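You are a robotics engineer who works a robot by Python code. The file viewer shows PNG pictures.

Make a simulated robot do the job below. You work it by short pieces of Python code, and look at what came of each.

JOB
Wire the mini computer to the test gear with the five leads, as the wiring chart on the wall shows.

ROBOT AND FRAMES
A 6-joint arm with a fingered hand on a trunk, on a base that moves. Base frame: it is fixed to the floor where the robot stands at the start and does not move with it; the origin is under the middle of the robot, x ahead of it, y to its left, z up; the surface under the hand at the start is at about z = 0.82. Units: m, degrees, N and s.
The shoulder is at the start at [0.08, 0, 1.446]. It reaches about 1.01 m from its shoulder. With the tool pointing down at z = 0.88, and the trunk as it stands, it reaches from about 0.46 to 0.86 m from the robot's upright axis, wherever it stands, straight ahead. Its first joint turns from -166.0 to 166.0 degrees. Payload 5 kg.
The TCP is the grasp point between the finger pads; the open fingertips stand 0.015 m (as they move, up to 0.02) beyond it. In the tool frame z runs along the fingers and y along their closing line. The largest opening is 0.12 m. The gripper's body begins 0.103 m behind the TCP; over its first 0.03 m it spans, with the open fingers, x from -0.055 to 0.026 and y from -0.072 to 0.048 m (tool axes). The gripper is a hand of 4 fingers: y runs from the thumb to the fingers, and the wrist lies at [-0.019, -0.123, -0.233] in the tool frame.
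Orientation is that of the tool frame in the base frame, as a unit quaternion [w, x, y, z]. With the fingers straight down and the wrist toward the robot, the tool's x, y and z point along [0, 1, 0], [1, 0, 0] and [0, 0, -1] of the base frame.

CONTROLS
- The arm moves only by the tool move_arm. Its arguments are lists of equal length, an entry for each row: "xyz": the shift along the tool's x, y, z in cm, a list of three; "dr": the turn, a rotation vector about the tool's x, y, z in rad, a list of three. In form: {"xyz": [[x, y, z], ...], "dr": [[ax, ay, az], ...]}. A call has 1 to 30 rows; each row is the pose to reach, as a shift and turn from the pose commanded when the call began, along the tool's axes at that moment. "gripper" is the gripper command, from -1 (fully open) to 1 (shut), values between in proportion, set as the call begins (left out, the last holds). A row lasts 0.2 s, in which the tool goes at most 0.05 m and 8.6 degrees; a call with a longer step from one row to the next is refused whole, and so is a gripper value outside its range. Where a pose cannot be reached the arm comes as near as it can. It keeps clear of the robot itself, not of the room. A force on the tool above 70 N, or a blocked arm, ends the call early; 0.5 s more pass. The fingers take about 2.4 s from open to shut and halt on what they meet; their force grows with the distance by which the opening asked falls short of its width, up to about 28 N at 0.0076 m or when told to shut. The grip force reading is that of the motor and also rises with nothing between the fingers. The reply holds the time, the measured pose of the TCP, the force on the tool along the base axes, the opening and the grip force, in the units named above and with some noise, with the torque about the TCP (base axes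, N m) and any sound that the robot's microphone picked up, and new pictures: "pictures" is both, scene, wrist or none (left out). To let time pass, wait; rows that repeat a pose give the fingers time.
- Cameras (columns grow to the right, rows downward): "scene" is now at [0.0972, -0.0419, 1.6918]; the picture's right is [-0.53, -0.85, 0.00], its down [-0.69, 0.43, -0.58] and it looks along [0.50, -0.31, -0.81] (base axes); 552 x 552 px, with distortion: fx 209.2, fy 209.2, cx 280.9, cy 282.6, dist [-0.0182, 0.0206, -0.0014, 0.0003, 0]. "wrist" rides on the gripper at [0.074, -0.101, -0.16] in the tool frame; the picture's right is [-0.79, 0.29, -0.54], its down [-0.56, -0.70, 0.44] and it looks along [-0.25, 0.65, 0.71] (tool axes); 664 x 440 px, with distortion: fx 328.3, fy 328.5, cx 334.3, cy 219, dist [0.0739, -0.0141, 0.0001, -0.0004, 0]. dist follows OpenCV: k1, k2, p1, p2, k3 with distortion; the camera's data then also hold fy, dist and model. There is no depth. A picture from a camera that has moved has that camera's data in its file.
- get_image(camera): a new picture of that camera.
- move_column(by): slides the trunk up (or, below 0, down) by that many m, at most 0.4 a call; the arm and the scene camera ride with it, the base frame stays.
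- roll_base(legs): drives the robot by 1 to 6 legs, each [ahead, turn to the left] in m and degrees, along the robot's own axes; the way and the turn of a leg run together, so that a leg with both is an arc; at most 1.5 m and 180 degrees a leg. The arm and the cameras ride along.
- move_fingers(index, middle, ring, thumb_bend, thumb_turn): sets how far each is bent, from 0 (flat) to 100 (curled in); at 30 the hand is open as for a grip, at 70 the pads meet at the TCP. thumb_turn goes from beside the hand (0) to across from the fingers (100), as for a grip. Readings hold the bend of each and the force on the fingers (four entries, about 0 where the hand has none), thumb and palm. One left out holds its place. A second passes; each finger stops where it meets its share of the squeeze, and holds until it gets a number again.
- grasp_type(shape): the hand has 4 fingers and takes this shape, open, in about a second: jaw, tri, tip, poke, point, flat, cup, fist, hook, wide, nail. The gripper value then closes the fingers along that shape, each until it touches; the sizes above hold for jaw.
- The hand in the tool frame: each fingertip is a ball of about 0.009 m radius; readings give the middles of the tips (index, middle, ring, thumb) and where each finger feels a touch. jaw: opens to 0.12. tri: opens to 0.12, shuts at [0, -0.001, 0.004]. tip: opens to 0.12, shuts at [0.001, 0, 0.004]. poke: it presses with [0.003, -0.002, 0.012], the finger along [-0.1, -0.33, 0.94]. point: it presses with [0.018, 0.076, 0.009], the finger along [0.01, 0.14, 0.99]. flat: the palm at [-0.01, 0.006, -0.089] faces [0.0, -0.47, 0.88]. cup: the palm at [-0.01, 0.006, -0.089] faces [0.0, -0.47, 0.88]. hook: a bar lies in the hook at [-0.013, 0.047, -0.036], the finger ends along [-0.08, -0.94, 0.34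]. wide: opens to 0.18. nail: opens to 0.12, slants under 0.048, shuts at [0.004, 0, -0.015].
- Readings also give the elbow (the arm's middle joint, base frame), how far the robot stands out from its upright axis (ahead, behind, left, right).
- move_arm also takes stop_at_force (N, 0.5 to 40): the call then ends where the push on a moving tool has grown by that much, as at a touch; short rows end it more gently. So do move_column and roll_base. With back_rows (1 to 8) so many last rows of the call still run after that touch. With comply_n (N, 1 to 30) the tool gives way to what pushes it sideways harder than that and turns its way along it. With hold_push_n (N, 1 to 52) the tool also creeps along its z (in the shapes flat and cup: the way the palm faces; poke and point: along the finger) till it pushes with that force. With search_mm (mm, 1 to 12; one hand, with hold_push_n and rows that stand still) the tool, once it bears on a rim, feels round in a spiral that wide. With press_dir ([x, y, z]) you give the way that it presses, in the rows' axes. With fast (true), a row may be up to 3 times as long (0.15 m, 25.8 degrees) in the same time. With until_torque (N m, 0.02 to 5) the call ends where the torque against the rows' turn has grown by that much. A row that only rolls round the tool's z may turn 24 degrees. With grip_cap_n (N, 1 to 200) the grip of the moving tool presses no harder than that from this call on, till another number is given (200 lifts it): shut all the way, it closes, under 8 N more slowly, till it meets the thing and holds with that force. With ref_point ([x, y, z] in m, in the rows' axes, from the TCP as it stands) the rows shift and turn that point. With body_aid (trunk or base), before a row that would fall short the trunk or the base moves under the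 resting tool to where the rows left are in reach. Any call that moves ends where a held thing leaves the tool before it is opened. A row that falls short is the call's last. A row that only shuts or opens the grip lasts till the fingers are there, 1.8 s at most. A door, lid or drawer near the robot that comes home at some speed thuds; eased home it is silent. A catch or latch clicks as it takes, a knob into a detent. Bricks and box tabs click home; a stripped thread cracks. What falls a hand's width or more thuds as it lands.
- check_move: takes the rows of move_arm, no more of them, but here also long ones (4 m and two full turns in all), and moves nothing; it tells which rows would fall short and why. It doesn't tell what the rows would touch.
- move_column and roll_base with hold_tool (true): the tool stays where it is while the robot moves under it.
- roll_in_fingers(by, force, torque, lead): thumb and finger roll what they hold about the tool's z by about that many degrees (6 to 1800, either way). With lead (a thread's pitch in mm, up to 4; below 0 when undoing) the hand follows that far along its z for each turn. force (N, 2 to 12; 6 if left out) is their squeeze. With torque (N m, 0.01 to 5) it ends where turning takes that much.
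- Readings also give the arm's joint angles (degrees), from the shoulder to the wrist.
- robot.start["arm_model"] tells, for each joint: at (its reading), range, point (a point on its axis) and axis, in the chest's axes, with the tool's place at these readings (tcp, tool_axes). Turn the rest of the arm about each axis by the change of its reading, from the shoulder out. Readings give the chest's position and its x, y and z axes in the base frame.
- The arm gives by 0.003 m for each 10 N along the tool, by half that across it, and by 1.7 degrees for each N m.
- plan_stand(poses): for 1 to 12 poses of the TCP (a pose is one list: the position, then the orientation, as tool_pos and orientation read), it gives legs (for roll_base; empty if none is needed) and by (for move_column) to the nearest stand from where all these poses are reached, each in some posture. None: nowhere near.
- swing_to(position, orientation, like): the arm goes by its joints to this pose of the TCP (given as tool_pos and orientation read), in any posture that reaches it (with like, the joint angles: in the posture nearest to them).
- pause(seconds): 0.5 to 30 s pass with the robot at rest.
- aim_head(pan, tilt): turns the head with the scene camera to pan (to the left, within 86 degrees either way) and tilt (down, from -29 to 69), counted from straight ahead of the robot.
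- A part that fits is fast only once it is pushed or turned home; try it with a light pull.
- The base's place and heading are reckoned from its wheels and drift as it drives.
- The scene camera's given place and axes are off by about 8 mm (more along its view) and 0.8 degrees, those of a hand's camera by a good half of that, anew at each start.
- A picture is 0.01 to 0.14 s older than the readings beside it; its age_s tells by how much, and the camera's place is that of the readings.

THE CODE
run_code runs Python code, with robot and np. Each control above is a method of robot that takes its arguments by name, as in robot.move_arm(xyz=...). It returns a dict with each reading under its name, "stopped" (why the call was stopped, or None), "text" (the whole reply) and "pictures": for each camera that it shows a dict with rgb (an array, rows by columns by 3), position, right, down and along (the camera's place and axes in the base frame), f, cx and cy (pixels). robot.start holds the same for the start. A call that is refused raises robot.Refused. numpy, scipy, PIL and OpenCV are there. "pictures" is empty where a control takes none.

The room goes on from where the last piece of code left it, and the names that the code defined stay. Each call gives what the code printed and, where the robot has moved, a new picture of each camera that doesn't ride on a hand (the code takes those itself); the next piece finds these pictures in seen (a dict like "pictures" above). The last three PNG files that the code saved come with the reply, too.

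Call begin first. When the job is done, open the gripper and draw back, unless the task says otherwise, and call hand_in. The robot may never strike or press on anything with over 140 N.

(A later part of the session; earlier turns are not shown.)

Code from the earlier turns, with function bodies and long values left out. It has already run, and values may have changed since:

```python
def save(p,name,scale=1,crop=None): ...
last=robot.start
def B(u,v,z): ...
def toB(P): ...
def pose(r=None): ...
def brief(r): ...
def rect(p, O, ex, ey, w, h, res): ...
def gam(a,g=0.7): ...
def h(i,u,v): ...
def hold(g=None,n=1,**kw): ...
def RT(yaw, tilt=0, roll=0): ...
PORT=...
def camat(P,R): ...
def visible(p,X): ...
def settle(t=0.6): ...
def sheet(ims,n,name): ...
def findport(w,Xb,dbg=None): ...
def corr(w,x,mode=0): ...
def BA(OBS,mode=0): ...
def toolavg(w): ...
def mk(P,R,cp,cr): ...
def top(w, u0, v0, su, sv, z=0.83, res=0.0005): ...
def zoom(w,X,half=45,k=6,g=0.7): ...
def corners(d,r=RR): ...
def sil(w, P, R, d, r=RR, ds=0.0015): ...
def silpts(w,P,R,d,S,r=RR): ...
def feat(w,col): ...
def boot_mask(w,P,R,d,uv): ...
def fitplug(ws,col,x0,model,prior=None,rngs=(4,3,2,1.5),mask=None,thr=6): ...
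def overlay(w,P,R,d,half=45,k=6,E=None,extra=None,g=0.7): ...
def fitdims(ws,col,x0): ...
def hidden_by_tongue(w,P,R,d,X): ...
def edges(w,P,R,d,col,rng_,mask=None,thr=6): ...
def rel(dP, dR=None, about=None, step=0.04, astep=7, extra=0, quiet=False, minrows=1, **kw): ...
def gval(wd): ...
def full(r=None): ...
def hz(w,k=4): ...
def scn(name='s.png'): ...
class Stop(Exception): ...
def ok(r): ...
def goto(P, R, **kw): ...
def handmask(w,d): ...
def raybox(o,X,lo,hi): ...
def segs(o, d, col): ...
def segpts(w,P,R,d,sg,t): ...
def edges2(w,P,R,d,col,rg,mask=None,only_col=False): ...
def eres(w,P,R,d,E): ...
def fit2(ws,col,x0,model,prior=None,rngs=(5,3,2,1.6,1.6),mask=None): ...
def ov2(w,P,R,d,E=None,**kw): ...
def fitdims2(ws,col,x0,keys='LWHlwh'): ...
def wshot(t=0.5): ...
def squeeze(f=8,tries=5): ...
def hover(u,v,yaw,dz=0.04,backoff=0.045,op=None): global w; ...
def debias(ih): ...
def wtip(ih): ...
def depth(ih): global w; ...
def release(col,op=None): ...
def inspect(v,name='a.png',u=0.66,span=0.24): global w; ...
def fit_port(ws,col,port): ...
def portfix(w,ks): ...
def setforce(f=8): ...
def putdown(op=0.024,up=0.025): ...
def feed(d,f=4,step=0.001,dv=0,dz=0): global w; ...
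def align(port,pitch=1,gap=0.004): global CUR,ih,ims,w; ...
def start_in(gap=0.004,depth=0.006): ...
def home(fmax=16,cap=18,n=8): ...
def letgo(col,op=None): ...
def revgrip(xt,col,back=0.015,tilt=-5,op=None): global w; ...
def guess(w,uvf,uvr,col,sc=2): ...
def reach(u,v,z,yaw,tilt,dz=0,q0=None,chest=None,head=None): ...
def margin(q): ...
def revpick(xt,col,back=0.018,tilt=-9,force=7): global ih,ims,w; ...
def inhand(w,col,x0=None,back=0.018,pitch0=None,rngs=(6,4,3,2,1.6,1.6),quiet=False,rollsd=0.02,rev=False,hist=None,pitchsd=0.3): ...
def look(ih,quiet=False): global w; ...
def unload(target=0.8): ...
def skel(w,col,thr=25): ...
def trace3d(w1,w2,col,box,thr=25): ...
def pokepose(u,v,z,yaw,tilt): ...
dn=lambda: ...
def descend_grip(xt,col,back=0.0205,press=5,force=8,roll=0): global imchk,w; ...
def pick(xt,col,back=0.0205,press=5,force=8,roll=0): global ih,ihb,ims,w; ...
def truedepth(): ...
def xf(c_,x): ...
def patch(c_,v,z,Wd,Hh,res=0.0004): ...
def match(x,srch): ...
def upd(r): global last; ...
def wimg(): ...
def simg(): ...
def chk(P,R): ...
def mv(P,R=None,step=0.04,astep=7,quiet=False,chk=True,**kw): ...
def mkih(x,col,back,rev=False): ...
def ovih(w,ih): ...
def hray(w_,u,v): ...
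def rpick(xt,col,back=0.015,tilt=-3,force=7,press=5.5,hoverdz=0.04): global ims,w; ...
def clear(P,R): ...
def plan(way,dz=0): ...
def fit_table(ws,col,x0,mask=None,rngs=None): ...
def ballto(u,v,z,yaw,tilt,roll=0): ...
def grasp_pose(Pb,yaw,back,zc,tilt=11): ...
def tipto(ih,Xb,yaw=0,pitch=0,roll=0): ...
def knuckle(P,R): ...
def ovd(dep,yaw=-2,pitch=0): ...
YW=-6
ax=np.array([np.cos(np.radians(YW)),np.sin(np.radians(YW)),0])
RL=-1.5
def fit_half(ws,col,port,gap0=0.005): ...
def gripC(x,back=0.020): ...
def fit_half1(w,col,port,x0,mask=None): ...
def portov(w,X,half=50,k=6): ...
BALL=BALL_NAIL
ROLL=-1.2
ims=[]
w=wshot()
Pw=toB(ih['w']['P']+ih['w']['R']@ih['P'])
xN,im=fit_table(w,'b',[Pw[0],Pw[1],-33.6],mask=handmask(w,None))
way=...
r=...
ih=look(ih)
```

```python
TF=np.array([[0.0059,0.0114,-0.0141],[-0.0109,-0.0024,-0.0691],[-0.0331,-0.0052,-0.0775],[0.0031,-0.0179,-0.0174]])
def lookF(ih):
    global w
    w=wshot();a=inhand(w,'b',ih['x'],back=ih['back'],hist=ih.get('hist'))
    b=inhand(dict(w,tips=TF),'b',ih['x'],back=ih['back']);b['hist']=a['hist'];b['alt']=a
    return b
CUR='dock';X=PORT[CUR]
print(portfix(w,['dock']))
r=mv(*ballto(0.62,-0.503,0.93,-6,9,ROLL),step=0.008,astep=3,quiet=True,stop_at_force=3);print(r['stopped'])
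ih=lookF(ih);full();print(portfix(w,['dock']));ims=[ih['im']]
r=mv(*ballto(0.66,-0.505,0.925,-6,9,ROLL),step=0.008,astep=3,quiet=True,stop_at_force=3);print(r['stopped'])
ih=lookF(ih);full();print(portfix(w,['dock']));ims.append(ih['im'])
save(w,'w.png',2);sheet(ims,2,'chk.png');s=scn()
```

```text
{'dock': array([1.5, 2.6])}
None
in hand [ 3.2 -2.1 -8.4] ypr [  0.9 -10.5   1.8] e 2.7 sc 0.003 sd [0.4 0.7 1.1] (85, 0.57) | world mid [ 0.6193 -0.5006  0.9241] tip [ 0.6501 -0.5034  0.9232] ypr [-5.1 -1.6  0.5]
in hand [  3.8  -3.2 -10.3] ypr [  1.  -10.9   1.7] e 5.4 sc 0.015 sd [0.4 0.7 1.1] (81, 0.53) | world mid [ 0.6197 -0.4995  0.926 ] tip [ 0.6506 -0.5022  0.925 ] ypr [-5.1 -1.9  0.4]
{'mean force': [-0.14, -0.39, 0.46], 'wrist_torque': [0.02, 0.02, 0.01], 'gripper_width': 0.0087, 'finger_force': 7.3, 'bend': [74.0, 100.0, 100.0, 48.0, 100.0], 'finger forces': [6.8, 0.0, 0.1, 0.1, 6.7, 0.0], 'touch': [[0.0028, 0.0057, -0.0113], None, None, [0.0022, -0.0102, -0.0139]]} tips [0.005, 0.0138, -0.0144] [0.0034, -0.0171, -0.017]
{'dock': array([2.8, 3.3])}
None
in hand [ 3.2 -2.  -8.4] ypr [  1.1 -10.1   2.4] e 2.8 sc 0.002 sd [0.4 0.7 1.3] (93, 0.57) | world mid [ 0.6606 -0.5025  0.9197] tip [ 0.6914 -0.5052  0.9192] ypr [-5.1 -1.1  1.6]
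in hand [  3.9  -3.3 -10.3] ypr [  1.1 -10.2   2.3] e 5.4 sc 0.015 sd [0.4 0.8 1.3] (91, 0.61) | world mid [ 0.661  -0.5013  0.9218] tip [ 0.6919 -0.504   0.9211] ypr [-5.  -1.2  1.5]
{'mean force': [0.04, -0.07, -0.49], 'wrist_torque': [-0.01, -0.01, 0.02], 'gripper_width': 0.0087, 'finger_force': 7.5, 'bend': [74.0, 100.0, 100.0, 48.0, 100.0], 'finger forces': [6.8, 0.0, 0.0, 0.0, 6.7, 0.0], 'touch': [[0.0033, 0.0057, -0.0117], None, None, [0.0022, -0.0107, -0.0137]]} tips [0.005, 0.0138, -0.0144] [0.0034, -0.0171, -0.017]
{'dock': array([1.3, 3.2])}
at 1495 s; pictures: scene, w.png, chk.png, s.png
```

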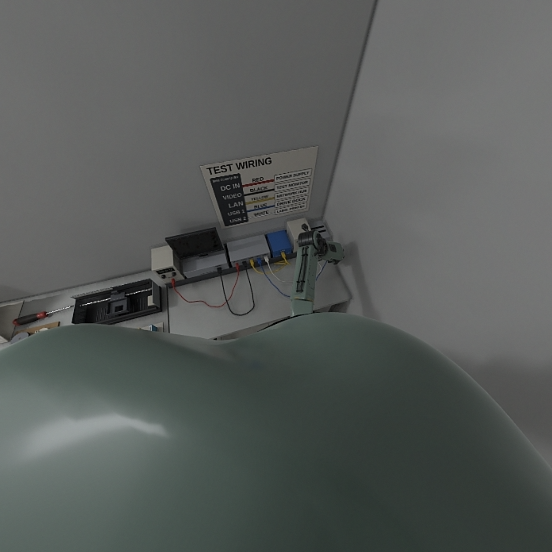

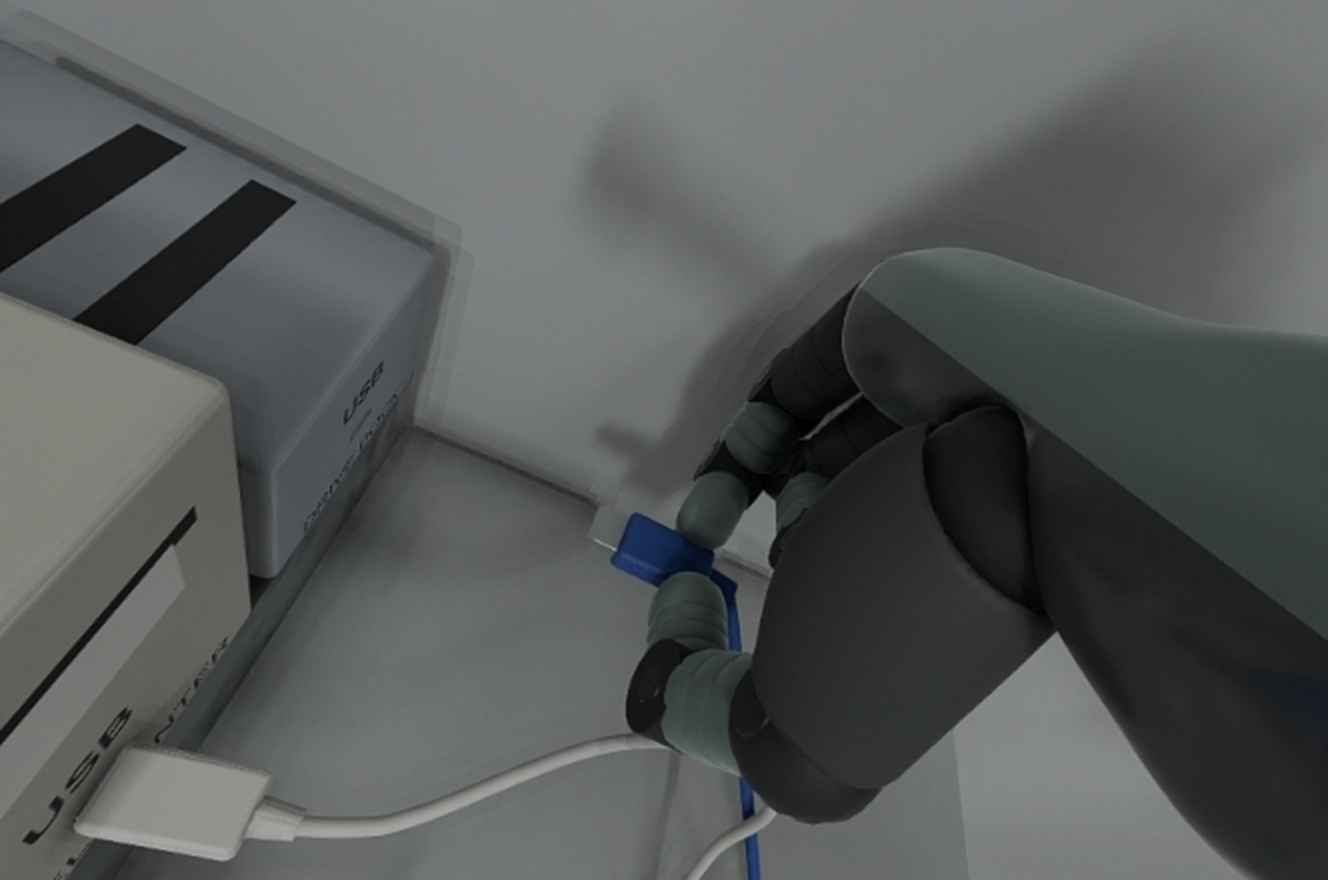

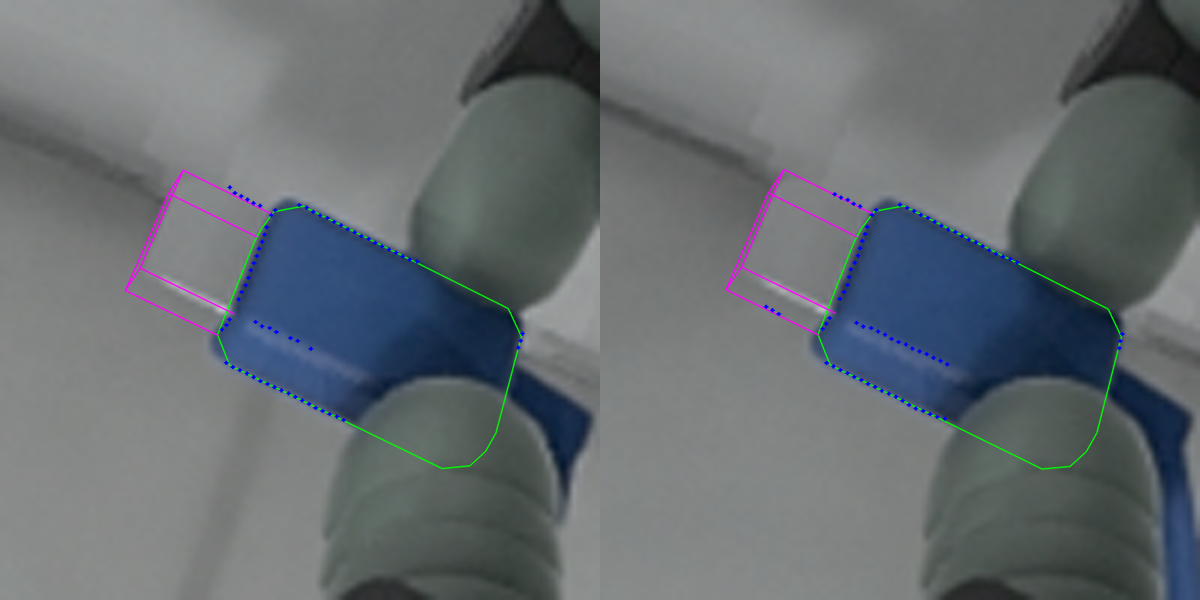

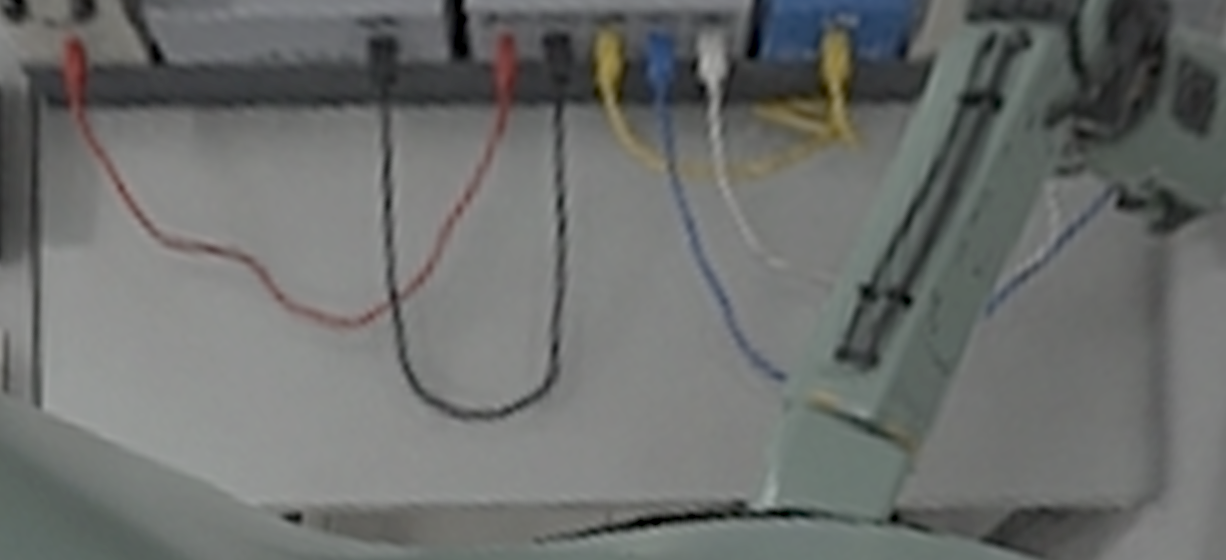

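```python
P,R=tipto(ih,X-ax*0.035+[0,0.002,0.012],YW,0.5,RL);print(knuckle(P,R))
r=goto(P,R,step=0.006,stop_at_force=2.5,quiet=True);print(r['stopped'])
ih=lookF(ih);full();ims=[ih['im']]
P,R=tipto(ih,X-ax*0.016,YW,0.5,RL);print(knuckle(P,R))
r=goto(P,R,step=0.004,stop_at_force=2.5,quiet=True);print(r['stopped'])
ih=lookF(ih);full();ims.append(ih['im'])
print('tip err',((wtip(ih)-X)*1000).round(1),'knuckle',knuckle(w['P'],w['R']))
save(w,'w.png',2);sheet(ims,2,'chk.png');s=scn()
```

```text
0.0071960799736381365
None
in hand [ 3.1 -1.7 -7.9] ypr [  1.  -10.3   1.8] e 3.0 sc -0.002 sd [0.4 0.7 1.1] (87, 0.55) | world mid [ 0.6953 -0.5141  0.9033] tip [ 0.7262 -0.5174  0.9037] ypr [-6.1  0.7 -2.2]
in hand [  3.9  -3.2 -10.2] ypr [  1.  -10.4   1.8] e 5.4 sc 0.013 sd [0.4 0.7 1.1] (84, 0.56) | world mid [ 0.6959 -0.5124  0.9057] tip [ 0.7267 -0.5157  0.906 ] ypr [-6.1  0.6 -2.3]
{'mean force': [0.39, 0.25, -0.2], 'wrist_torque': [0.03, -0.01, 0.01], 'gripper_width': 0.0087, 'finger_force': 7.2, 'bend': [74.0, 100.0, 100.0, 48.0, 100.0], 'finger forces': [6.6, 0.0, 0.1, 0.0, 6.6, 0.0], 'touch': [[0.0029, 0.0059, -0.0116], None, None, [0.0027, -0.0101, -0.0137]]} tips [0.005, 0.0138, -0.0144] [0.0034, -0.0171, -0.017]
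0.002895404519006717
None
in hand [ 3.  -1.7 -7.8] ypr [  0.8 -10.5   1.8] e 3.0 sc -0.0 sd [0.4 0.7 1.1] (92, 0.58) | world mid [ 0.7168 -0.5162  0.8933] tip [ 0.7476 -0.5196  0.8936] ypr [-6.4  0.5 -1.7]
in hand [  3.8  -3.2 -10.2] ypr [  0.8 -10.7   1.7] e 5.4 sc 0.015 sd [0.4 0.7 1.1] (88, 0.53) | world mid [ 0.7173 -0.5146  0.8957] tip [ 0.7481 -0.518   0.8959] ypr [-6.3  0.3 -1.7]
{'mean force': [0.11, -0.12, 0.14], 'wrist_torque': [0.02, 0.0, -0.02], 'gripper_width': 0.0087, 'finger_force': 7.3, 'bend': [74.0, 100.0, 100.0, 48.0, 100.0], 'finger forces': [6.8, 0.1, 0.1, 0.0, 6.6, 0.1], 'touch': [[0.0027, 0.0058, -0.0123], None, None, [0.0017, -0.0104, -0.0138]]} tips [0.005, 0.0138, -0.0144] [0.0034, -0.0171, -0.017]
tip err [-14.5   2.6   0.7] knuckle 0.004164646260822358
at 1500 s; pictures: scene, w.png, chk.png, s.png
```

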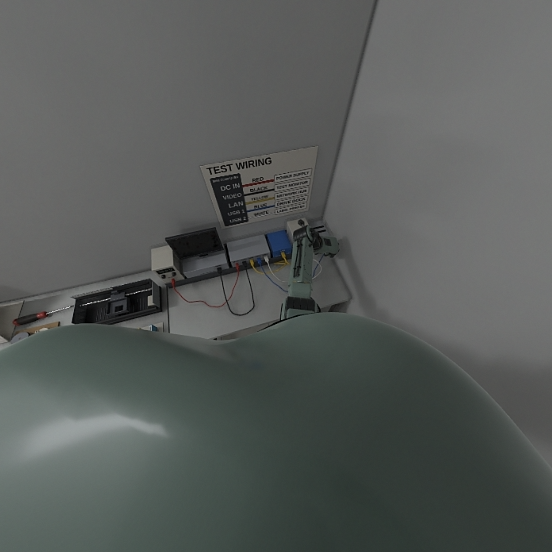

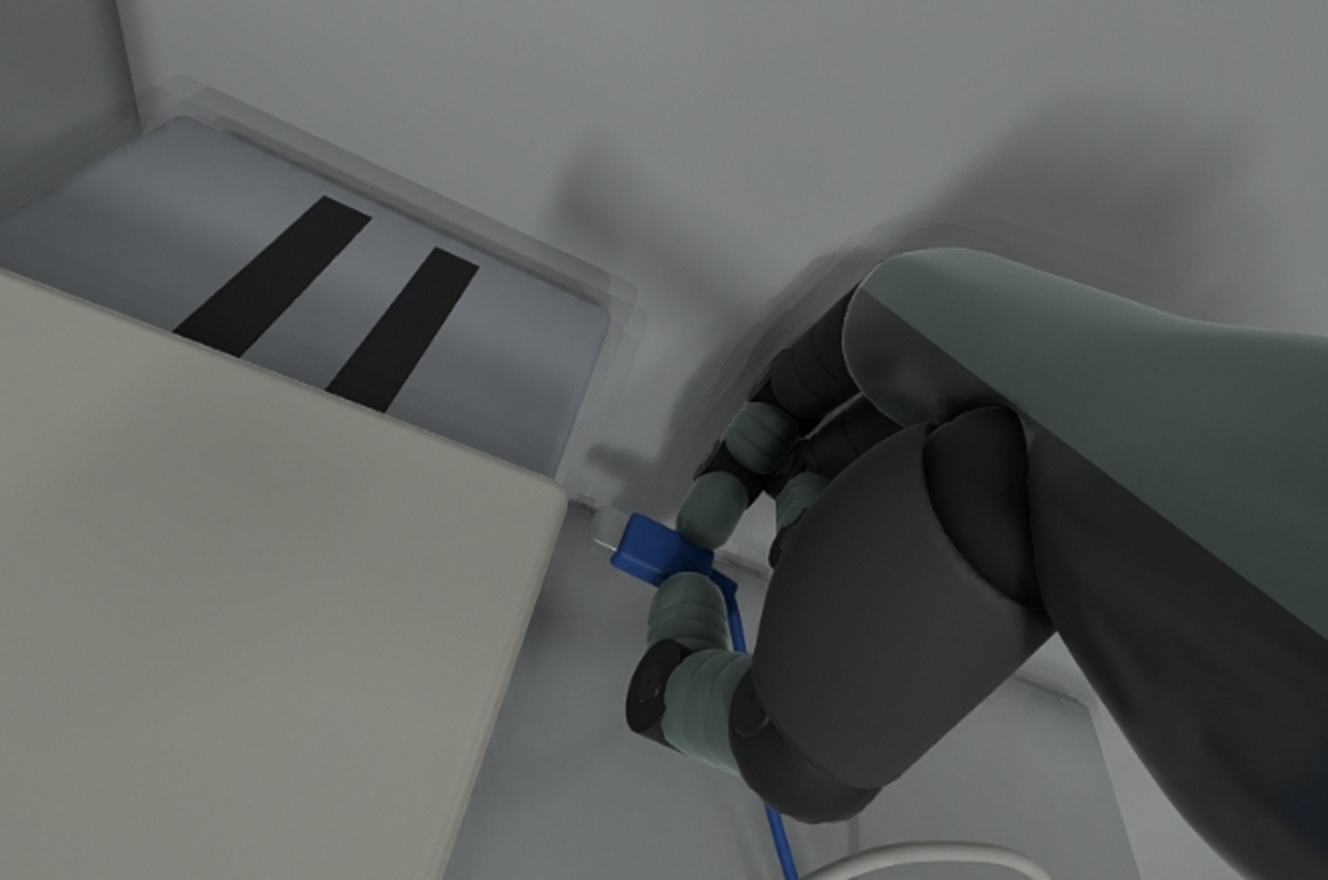

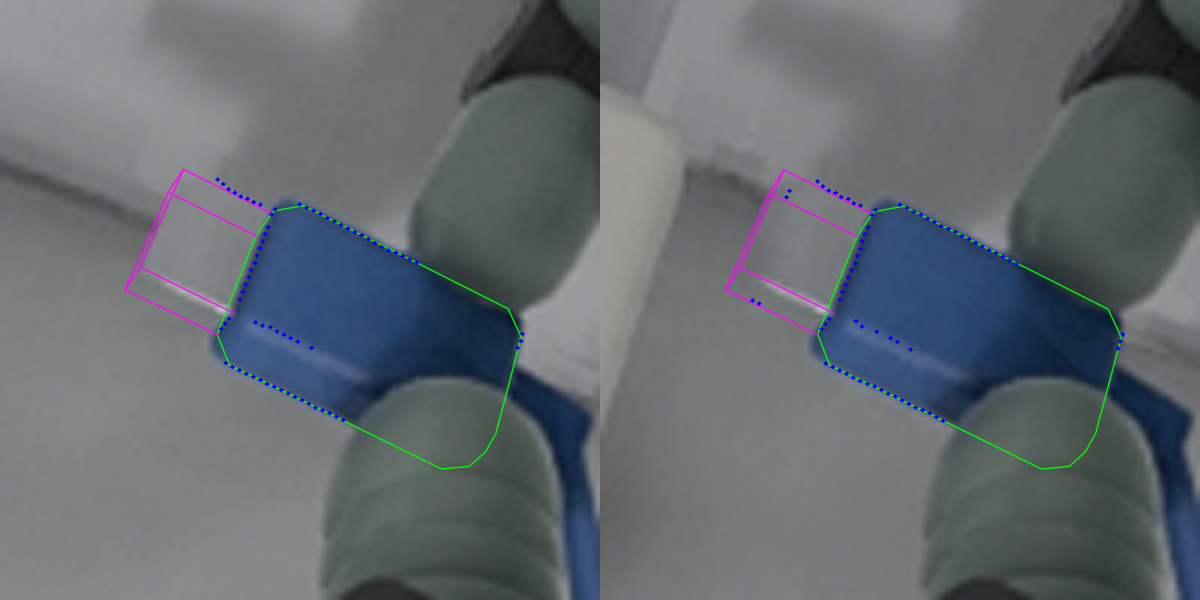

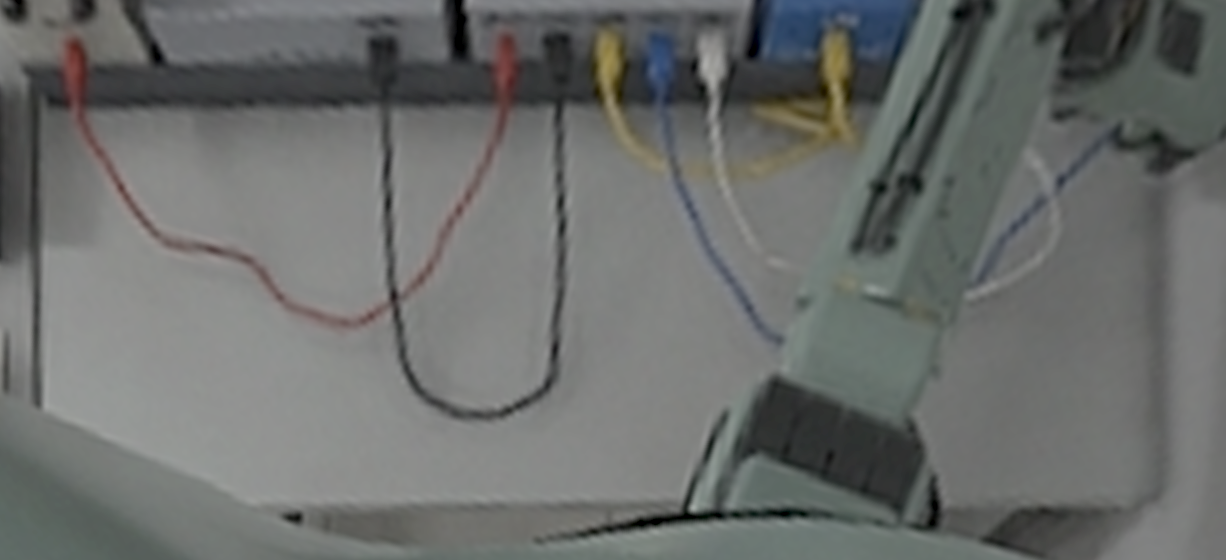

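```python
AIM=np.array([0,0.0003,0.0])
P,R=tipto(ih,X+AIM+[-0.005,0,0],YW,0.5,RL)
r=goto(P,R,step=0.002,stop_at_force=3,quiet=True);print(r['stopped'])
es=[]
for i in range(2):
    w=wshot();es.append(wtip(ih)-X-AIM)
e=np.mean(es,0);print('tip err',(np.array(es)*1000).round(1),'knuckle',knuckle(w['P'],w['R']));full()
ims=[ovih(w,ih)]
r=feed(0.004,3,dv=-e[1]*0.8,dz=-e[2]*0.8);ims.append(ovih(w,ih));print(knuckle(w['P'],w['R']))
for i in range(2):
    if r['stopped'] or r['F'][0]<-2: break
    r=feed(0.0015,3);ims.append(ovih(w,ih));print(knuckle(w['P'],w['R']))
sheet(ims,2,'chk.png');full()
```

```text
None
tip err [[-6.   0.1 -0.9]
 [-6.2  0.1 -1. ]] knuckle 0.0014847812393444793
{'mean force': [-0.26, 0.33, -0.27], 'wrist_torque': [-0.01, -0.04, 0.0], 'gripper_width': 0.0087, 'finger_force': 7.3, 'bend': [74.0, 100.0, 100.0, 48.0, 100.0], 'finger forces': [6.7, 0.0, 0.0, 0.0, 6.7, 0.1], 'touch': [[0.0023, 0.0058, -0.0121], None, None, [0.0016, -0.0098, -0.0142]]} tips [0.005, 0.0138, -0.0144] [0.0034, -0.0171, -0.017]
feed 4.0 F [ 0.4  0.  -0.3] T [ 0.02  0.02 -0.01] ff [6.5, 0.0, 0.0, 0.0, 6.3, 0.0] tip [-1.6  0.1  1.6] []
0.0010545385620001069
feed 1.5 F [ 0.  -0.2 -0.2] T [0.   0.   0.01] ff [6.6, 0.0, 0.0, 0.0, 6.3, 0.0] tip [ 0.1  0.3 -0.3] []
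0.0012385565801643628
feed 1.5 F [-0.2  0.2 -0.3] T [ 0.02 -0.01  0.01] ff [6.5, 0.0, 0.0, 0.1, 6.3, 0.0] tip [1.1 0.3 0. ] []
0.0013970325848939869
{'mean force': [-0.12, 0.23, -0.33], 'wrist_torque': [0.01, -0.02, 0.01], 'gripper_width': 0.0089, 'finger_force': 7.7, 'bend': [74.0, 100.0, 100.0, 48.0, 100.0], 'finger forces': [6.5, 0.0, 0.0, 0.1, 6.3, 0.0], 'touch': [[0.0041, 0.0059, -0.0132], None, None, [0.0035, -0.0102, -0.0141]]} tips [0.0044, 0.0118, -0.0143] [0.0047, -0.0174, -0.0155]
at 1507 s; pictures: scene, chk.png
```

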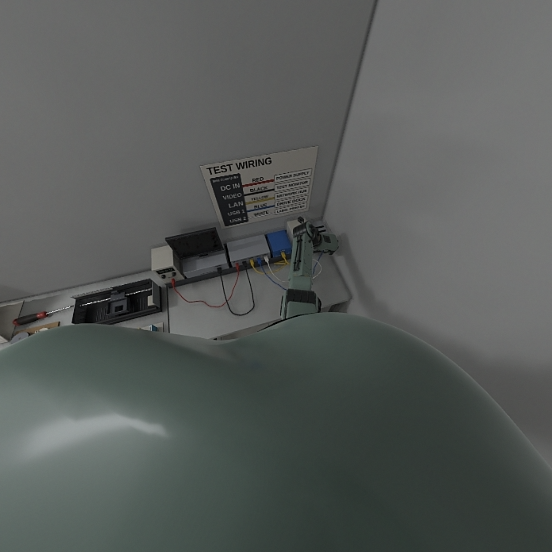

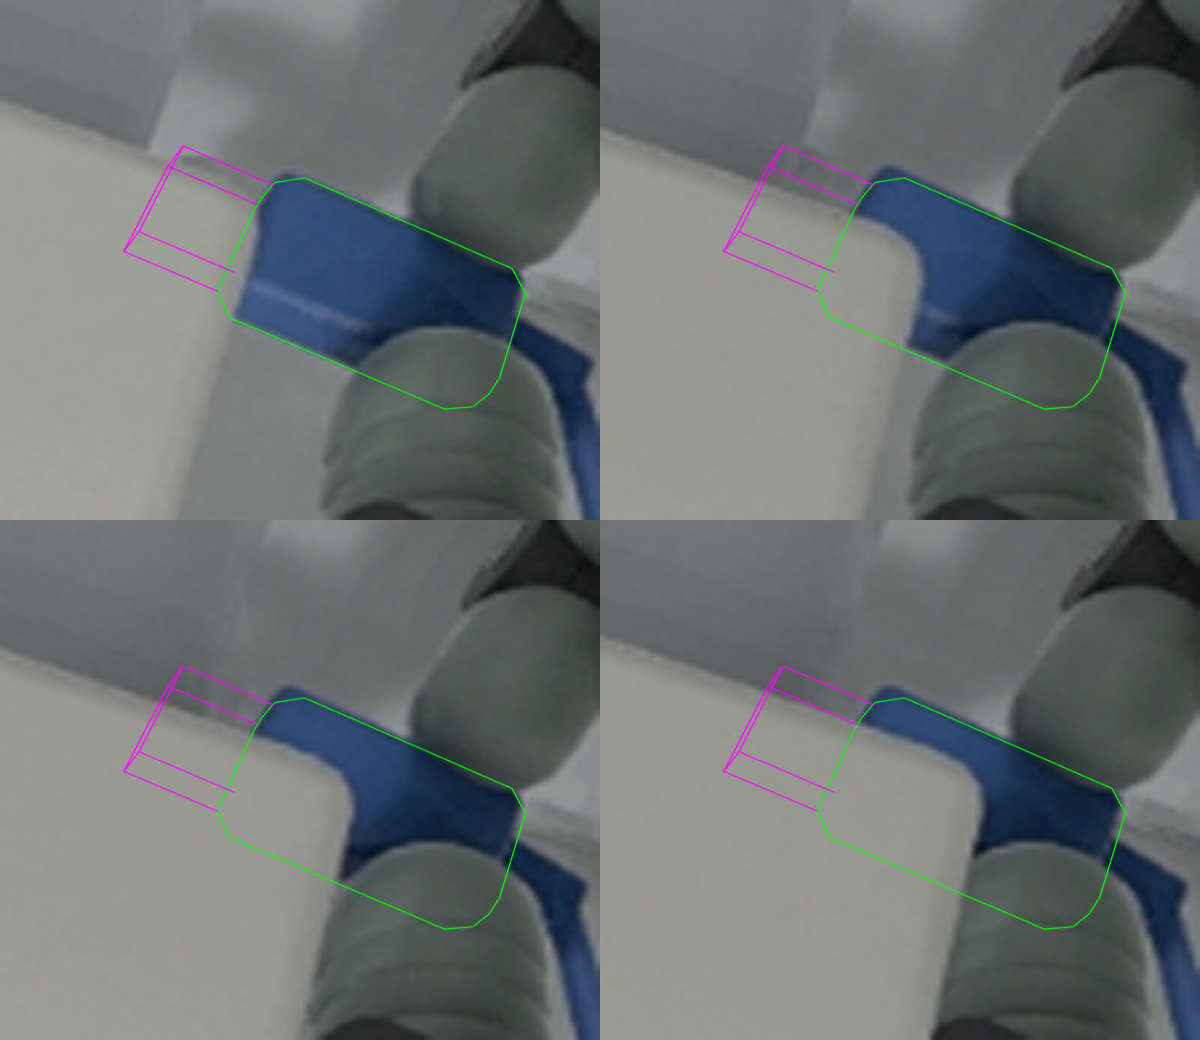

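```python
ims=[]
for i in range(3):
    r=feed(0.0013,3);ims.append(ovih(w,ih));print(knuckle(w['P'],w['R']),last['gripper_width'])
    if r['F'][0]<-2.8: break
sheet(ims,3,'chk.png');full()
```

```text
feed 1.3 F [-1.3  0.1 -0.3] T [ 0.02 -0.02  0.02] ff [7.0, 0.0, 0.0, 0.1, 6.8, 0.0] tip [ 2.1 -0.4  0.1] []
0.0006540491035271767 0.0088
feed 1.3 F [-2.1 -0.4  0.4] T [-0.   -0.05  0.  ] ff [9.3, 0.1, 0.0, 0.0, 9.2, 0.0] tip [ 3.4 -1.   0.4] []
4.955988294919056e-05 0.0091
feed 1.3 F [-3.3  0.1  0.2] T [ 0.02 -0.01  0.05] ff [14.3, 0.0, 0.0, 0.0, 14.8, 0.0] tip [ 3.9 -0.4 -0.2] []
0.0006038384141703323 0.009
{'mean force': [-3.06, 1.31, 0.15], 'wrist_torque': [0.01, -0.02, 0.05], 'gripper_width': 0.009, 'finger_force': 15.8, 'bend': [74.0, 100.0, 100.0, 48.0, 100.0], 'finger forces': [14.3, 0.0, 0.0, 0.0, 14.8, 0.0], 'touch': [[0.0008, 0.0058, -0.0096], None, None, [0.0008, -0.0101, -0.0128]]} tips [0.005, 0.0117, -0.0132] [0.0024, -0.0169, -0.0165]
at 1510 s; pictures: scene, chk.png
```

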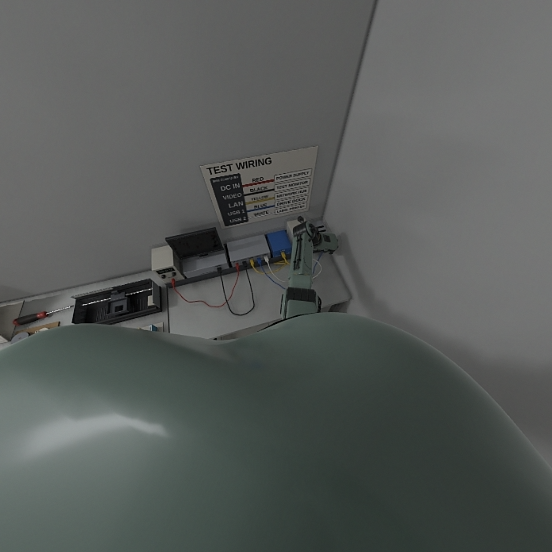

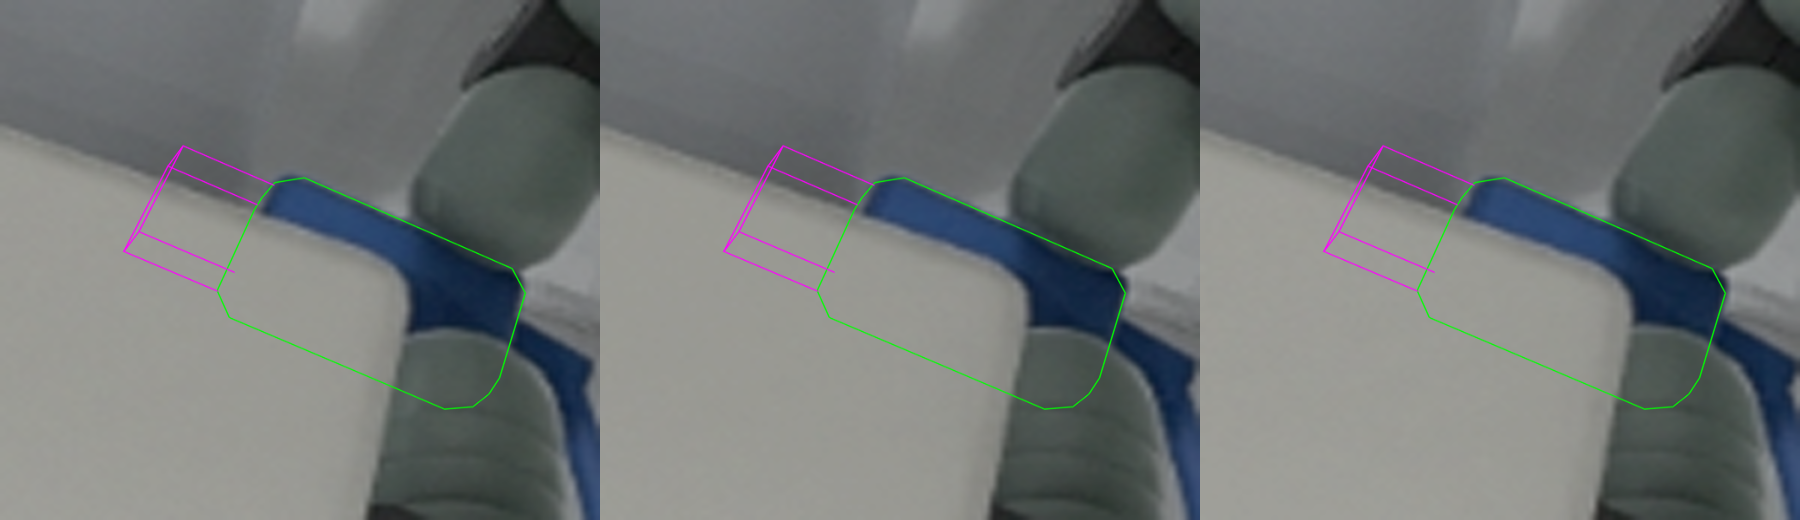

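```python
ims=[]
for i in range(4):
    r=feed(0.0012,3);ims.append(ovih(w,ih));print(knuckle(w['P'],w['R']),last['gripper_width'])
    if r['F'][0]<-6 or r['snap']: break
sheet(ims,2,'chk.png');full()
```

```text
feed 1.2 F [-4.6  0.1 -0. ] T [ 0.01 -0.03  0.  ] ff [14.5, 0.1, 0.0, 0.0, 14.3, 0.1] tip [ 4.3 -0.9  0.3] []
0.00023635507400365796 0.009
feed 1.2 F [-6.7 -0.   0.2] T [ 0.01 -0.11 -0.03] ff [14.3, 0.1, 0.0, 0.0, 13.9, 0.0] tip [ 5.2 -1.   1.1] []
7.473092231924383e-05 0.0089
{'mean force': [-6.25, 2.42, 0.21], 'wrist_torque': [-0.03, -0.11, -0.03], 'gripper_width': 0.0089, 'finger_force': 16.0, 'bend': [74.0, 100.0, 100.0, 48.0, 100.0], 'finger forces': [14.3, 0.1, 0.0, 0.0, 13.9, 0.0], 'touch': [[0.0017, 0.0059, -0.0098], None, None, [0.0015, -0.0103, -0.0125]]} tips [0.005, 0.0117, -0.0132] [0.0027, -0.0165, -0.0168]
at 1512 s; pictures: scene, chk.png
```

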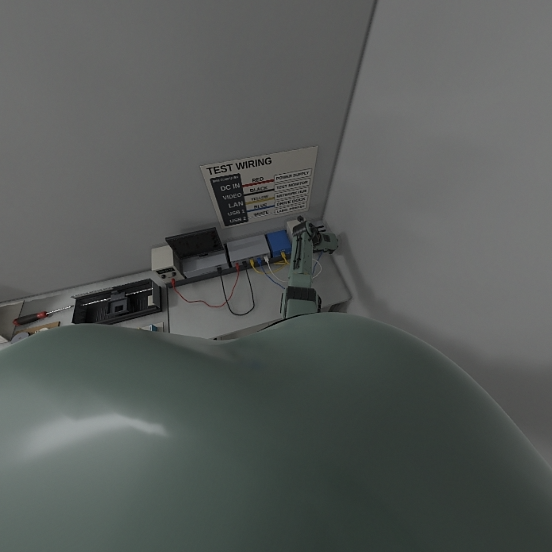

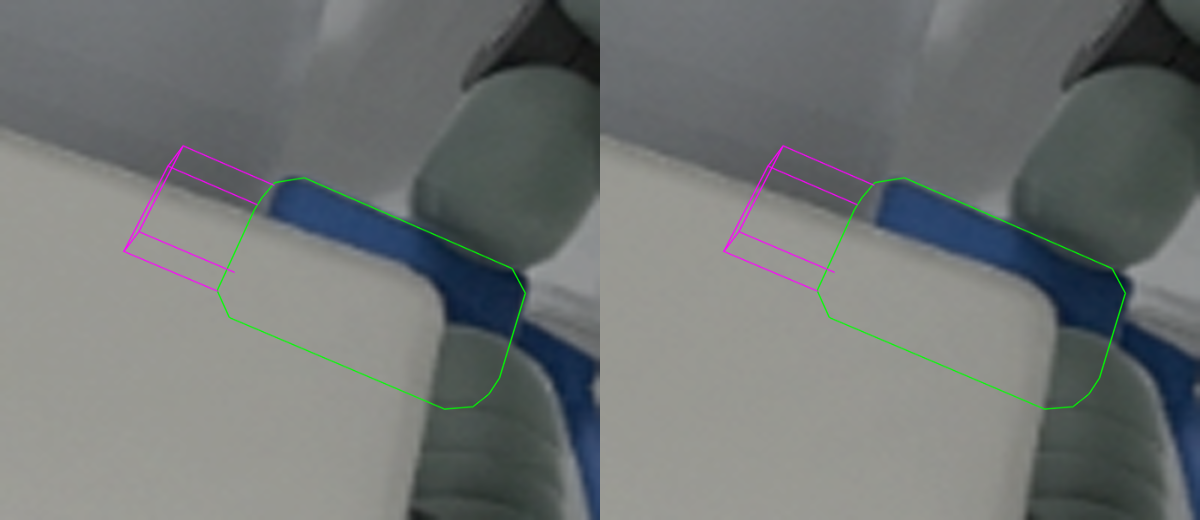

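```python
ims=[]
r=feed(0.0008,3,dv=0.0003);ims.append(ovih(w,ih));print(knuckle(w['P'],w['R']),last['gripper_width'])
unload(0.5);ims.append(ovih(w,ih))
r=feed(-0.001,3);ims.append(ovih(w,ih))
if r['F'][0]<1.2: r=feed(-0.0007,3);ims.append(ovih(w,ih))
sheet(ims,2,'chk.png');full()
```

```text
feed 0.8 F [-6.7 -0.1  0.1] T [ 0.03 -0.06 -0.05] ff [14.4, 0.0, 0.0, 0.0, 14.1, 0.1] tip [ 5.2 -1.   1.1] []
7.666318997701094e-05 0.0089
feed -2.9 F [-2.1  0.3  0.6] T [ 0.01 -0.01  0.01] ff [10.0, 0.0, 0.1, 0.1, 10.5, 0.0] tip [4.7 0.5 0.8] []
feed -1.0 F [-1.9  0.7  0.3] T [ 0.01 -0.03  0.02] ff [8.7, 0.0, 0.1, 0.0, 9.1, 0.0] tip [ 3.4  1.3 -0.1] []
feed -1.0 F [-1.2  0.1  0. ] T [ 0.01 -0.01 -0.01] ff [6.7, 0.0, 0.0, 0.0, 6.9, 0.0] tip [4.8 0.4 2.1] []
feed -0.8 F [0.5 0.  0.1] T [0.01 0.02 0.  ] ff [6.9, 0.0, 0.1, 0.0, 7.0, 0.0] tip [ 3.9  0.2 -0.8] []
feed -1.0 F [1.1 0.1 0.1] T [ 0.02 -0.    0.02] ff [6.7, 0.0, 0.0, 0.0, 6.8, 0.1] tip [1.9 0.2 0.6] []
feed -0.7 F [-0.2 -0.1 -0.2] T [ 0.04 -0.01 -0.02] ff [6.8, 0.1, 0.0, 0.1, 6.6, 0.1] tip [ 1.2 -0.2 -0. ] []
{'mean force': [-0.23, -0.07, -0.23], 'wrist_torque': [0.03, -0.02, -0.02], 'gripper_width': 0.0092, 'finger_force': 7.6, 'bend': [74.0, 100.0, 100.0, 48.0, 100.0], 'finger forces': [6.8, 0.1, 0.0, 0.1, 6.6, 0.1], 'touch': [[0.0042, 0.0059, -0.012], None, None, [0.0019, -0.0102, -0.0138]]} tips [0.0047, 0.0117, -0.0141] [0.0043, -0.018, -0.0173]
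at 1520 s; pictures: scene, chk.png
```

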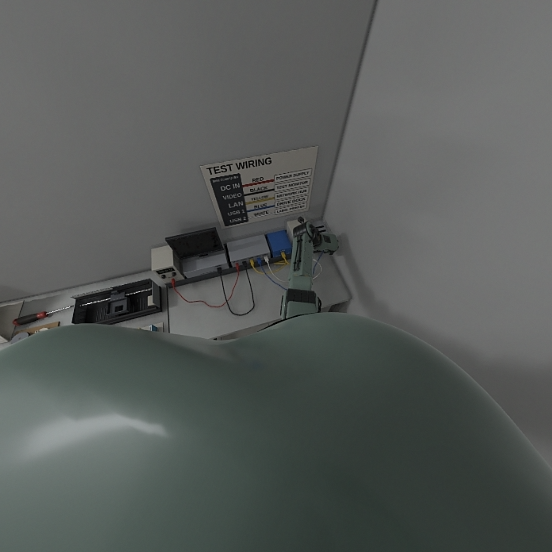

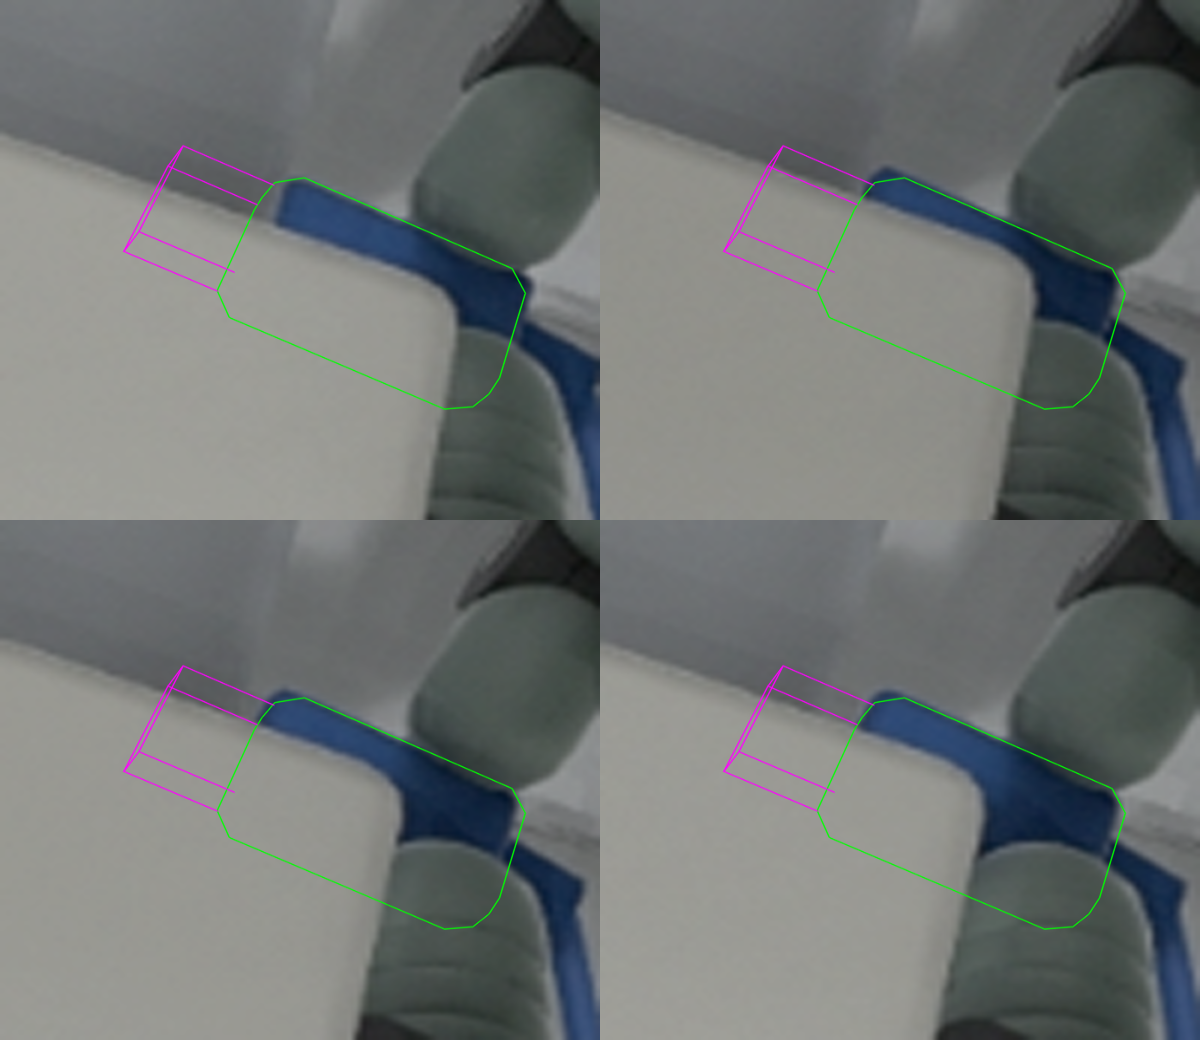

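```python
ims=[]
for d_ in (0.002,0.0015,0.0015,0.0015,0.0012,0.0012,0.001,0.001):
    r=feed(d_,4);ims.append(ovih(w,ih));print('   ',round(knuckle(w['P'],w['R']),4),last['gripper_width'])
    if r['F'][0]<-8 or r['snap'] or abs(r['F'][1])>2.5: break
sheet(ims[-4:],2,'chk.png');full()
```

```text
feed 2.0 F [-1.4  0.1 -0.3] T [ 0.02 -0.05  0.02] ff [6.6, 0.1, 0.0, 0.0, 6.4, 0.0] tip [ 1.6 -0.   0.8] []
    0.0011 0.0092
feed 1.5 F [-2.7  0.4 -0.2] T [-0.01 -0.01  0.01] ff [13.4, 0.1, 0.0, 0.0, 13.6, 0.0] tip [ 3.6 -0.7  0. ] []
    0.0003 0.0088
feed 1.5 F [-5.8 -0.2  0. ] T [ 0.06 -0.06  0.01] ff [14.3, 0.1, 0.1, 0.0, 13.6, 0.0] tip [ 4.4 -1.  -0.3] []
    0.0001 0.0089
feed 1.5 F [-6.7 -0.8  0.7] T [ 0.04 -0.07 -0.02] ff [14.3, 0.1, 0.1, 0.0, 13.3, 0.0] tip [ 5.8 -0.1 -0.2] []
    0.0011 0.0084
feed 1.2 F [-7.5 -0.2  0.8] T [ 0.04 -0.09 -0.03] ff [14.0, 0.0, 0.0, 0.0, 13.9, 0.1] tip [ 6.2 -0.4 -0.3] []
    0.0007 0.0084
feed 1.2 F [-8.  -0.1  1.4] T [ 0.02 -0.09  0.  ] ff [13.9, 0.0, 0.0, 0.0, 13.6, 0.0] tip [ 7.4 -0.6 -0.3] []
    0.0006 0.0089
{'mean force': [-7.49, 2.87, 1.42], 'wrist_torque': [-0.01, -0.09, 0.0], 'gripper_width': 0.0089, 'finger_force': 16.0, 'bend': [74.0, 100.0, 100.0, 48.0, 100.0], 'finger forces': [13.9, 0.0, 0.0, 0.0, 13.6, 0.0], 'touch': [[0.0029, 0.0055, -0.0121], None, None, [0.001, -0.0094, -0.0125]]} tips [0.0047, 0.0117, -0.0141] [0.0015, -0.0156, -0.0171]
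at 1528 s; pictures: scene, chk.png
```

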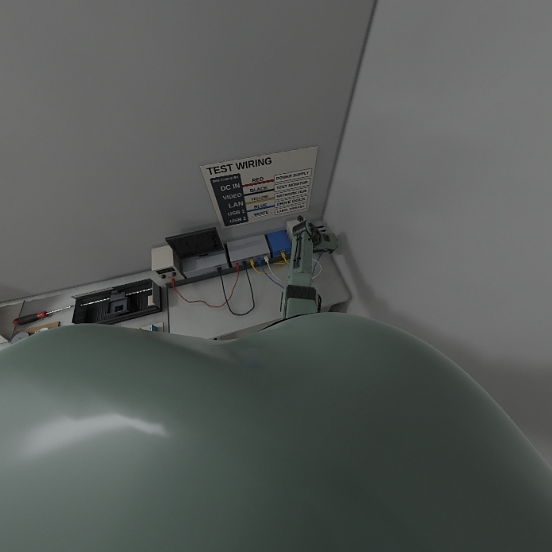

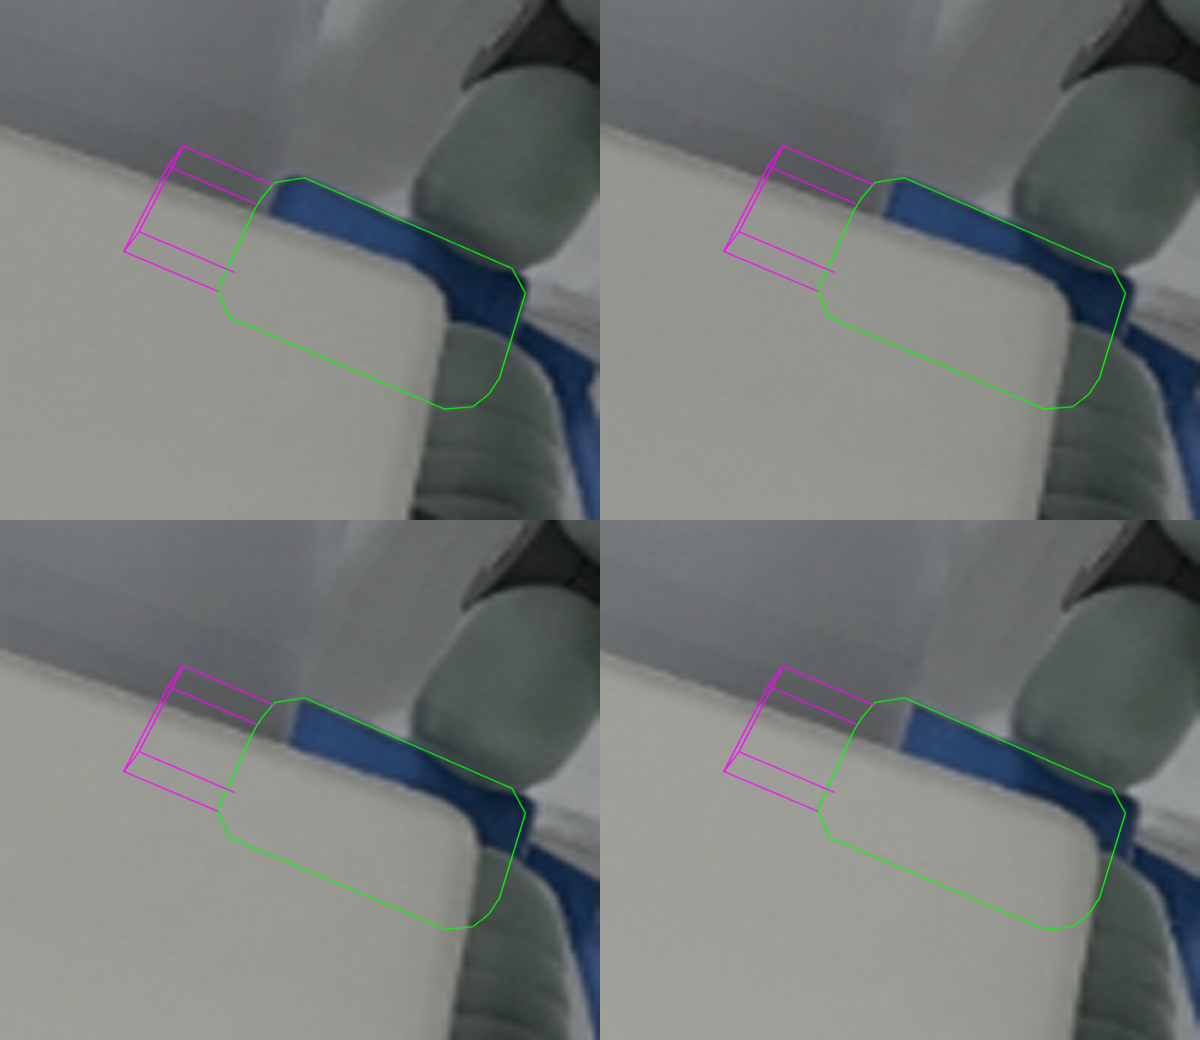

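```python
r=feed(-0.0025,20)
for i in range(4):
    if r['F'][0]>-1.6: break
    r=feed(-0.0008,20)
hold(1.0,3,grip_cap_n=5)
r=hold(gval(0.0135),4);print(r['stopped']);w=wshot();full();print(knuckle(w['P'],w['R']))
ims=[ovih(w,ih)]
r=rel(B(-0.002,0.0015,0.008),step=0.002,stop_at_force=2,quiet=True);print(r['stopped']);w=wshot();full();ims.append(ovih(w,ih))
sheet(ims,2,'chk.png')
```

```text
feed -2.5 F [-4.7 -0.2  1. ] T [ 0.02 -0.06  0.01] ff [13.4, 0.1, 0.1, 0.1, 13.5, 0.1] tip [7.3 1.2 1.4] []
feed -0.8 F [-2.7  0.2  1. ] T [-0.01 -0.04  0.05] ff [13.5, 0.1, 0.0, 0.1, 13.7, 0.0] tip [7.  1.2 1.2] []
feed -0.8 F [-1.7  0.3  0.3] T [-0.01 -0.03 -0.01] ff [6.5, 0.0, 0.0, 0.0, 6.9, 0.1] tip [ 6.  -0.2  2. ] []
feed -0.8 F [-1.9 -0.1  0.4] T [0.02 0.01 0.02] ff [6.6, 0.0, 0.0, 0.0, 6.9, 0.0] tip [ 5.9 -0.1  2. ] []
feed -0.8 F [0.7 0.1 0.2] T [0.01 0.03 0.03] ff [6.4, 0.0, 0.0, 0.0, 6.7, 0.0] tip [ 5.5  0.4 -0.2] []
None
{'mean force': [-0.17, 0.55, 0.12], 'wrist_torque': [0.0, 0.0, 0.02], 'gripper_width': 0.0146, 'finger_force': 0.1, 'bend': [73.0, 94.0, 96.0, 48.0, 100.0], 'finger forces': [0.2, 0.0, 0.1, 0.0, 0.3, 0.0], 'touch': [None, None, None, [0.0022, -0.0078, -0.0133]]} tips [0.0039, 0.0161, -0.0152] [0.0032, -0.0164, -0.0162]
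0.0016861040561585439
None
{'mean force': [0.19, 0.23, -0.47], 'wrist_torque': [0.03, 0.0, 0.03], 'gripper_width': 0.0146, 'finger_force': 0.1, 'bend': [73.0, 93.0, 95.0, 48.0, 100.0], 'finger forces': [0.0, 0.0, 0.0, 0.1, 0.0, 0.0]} tips [0.0039, 0.0161, -0.0152] [0.0032, -0.0164, -0.0162]
at 1538 s; pictures: scene, chk.png
```

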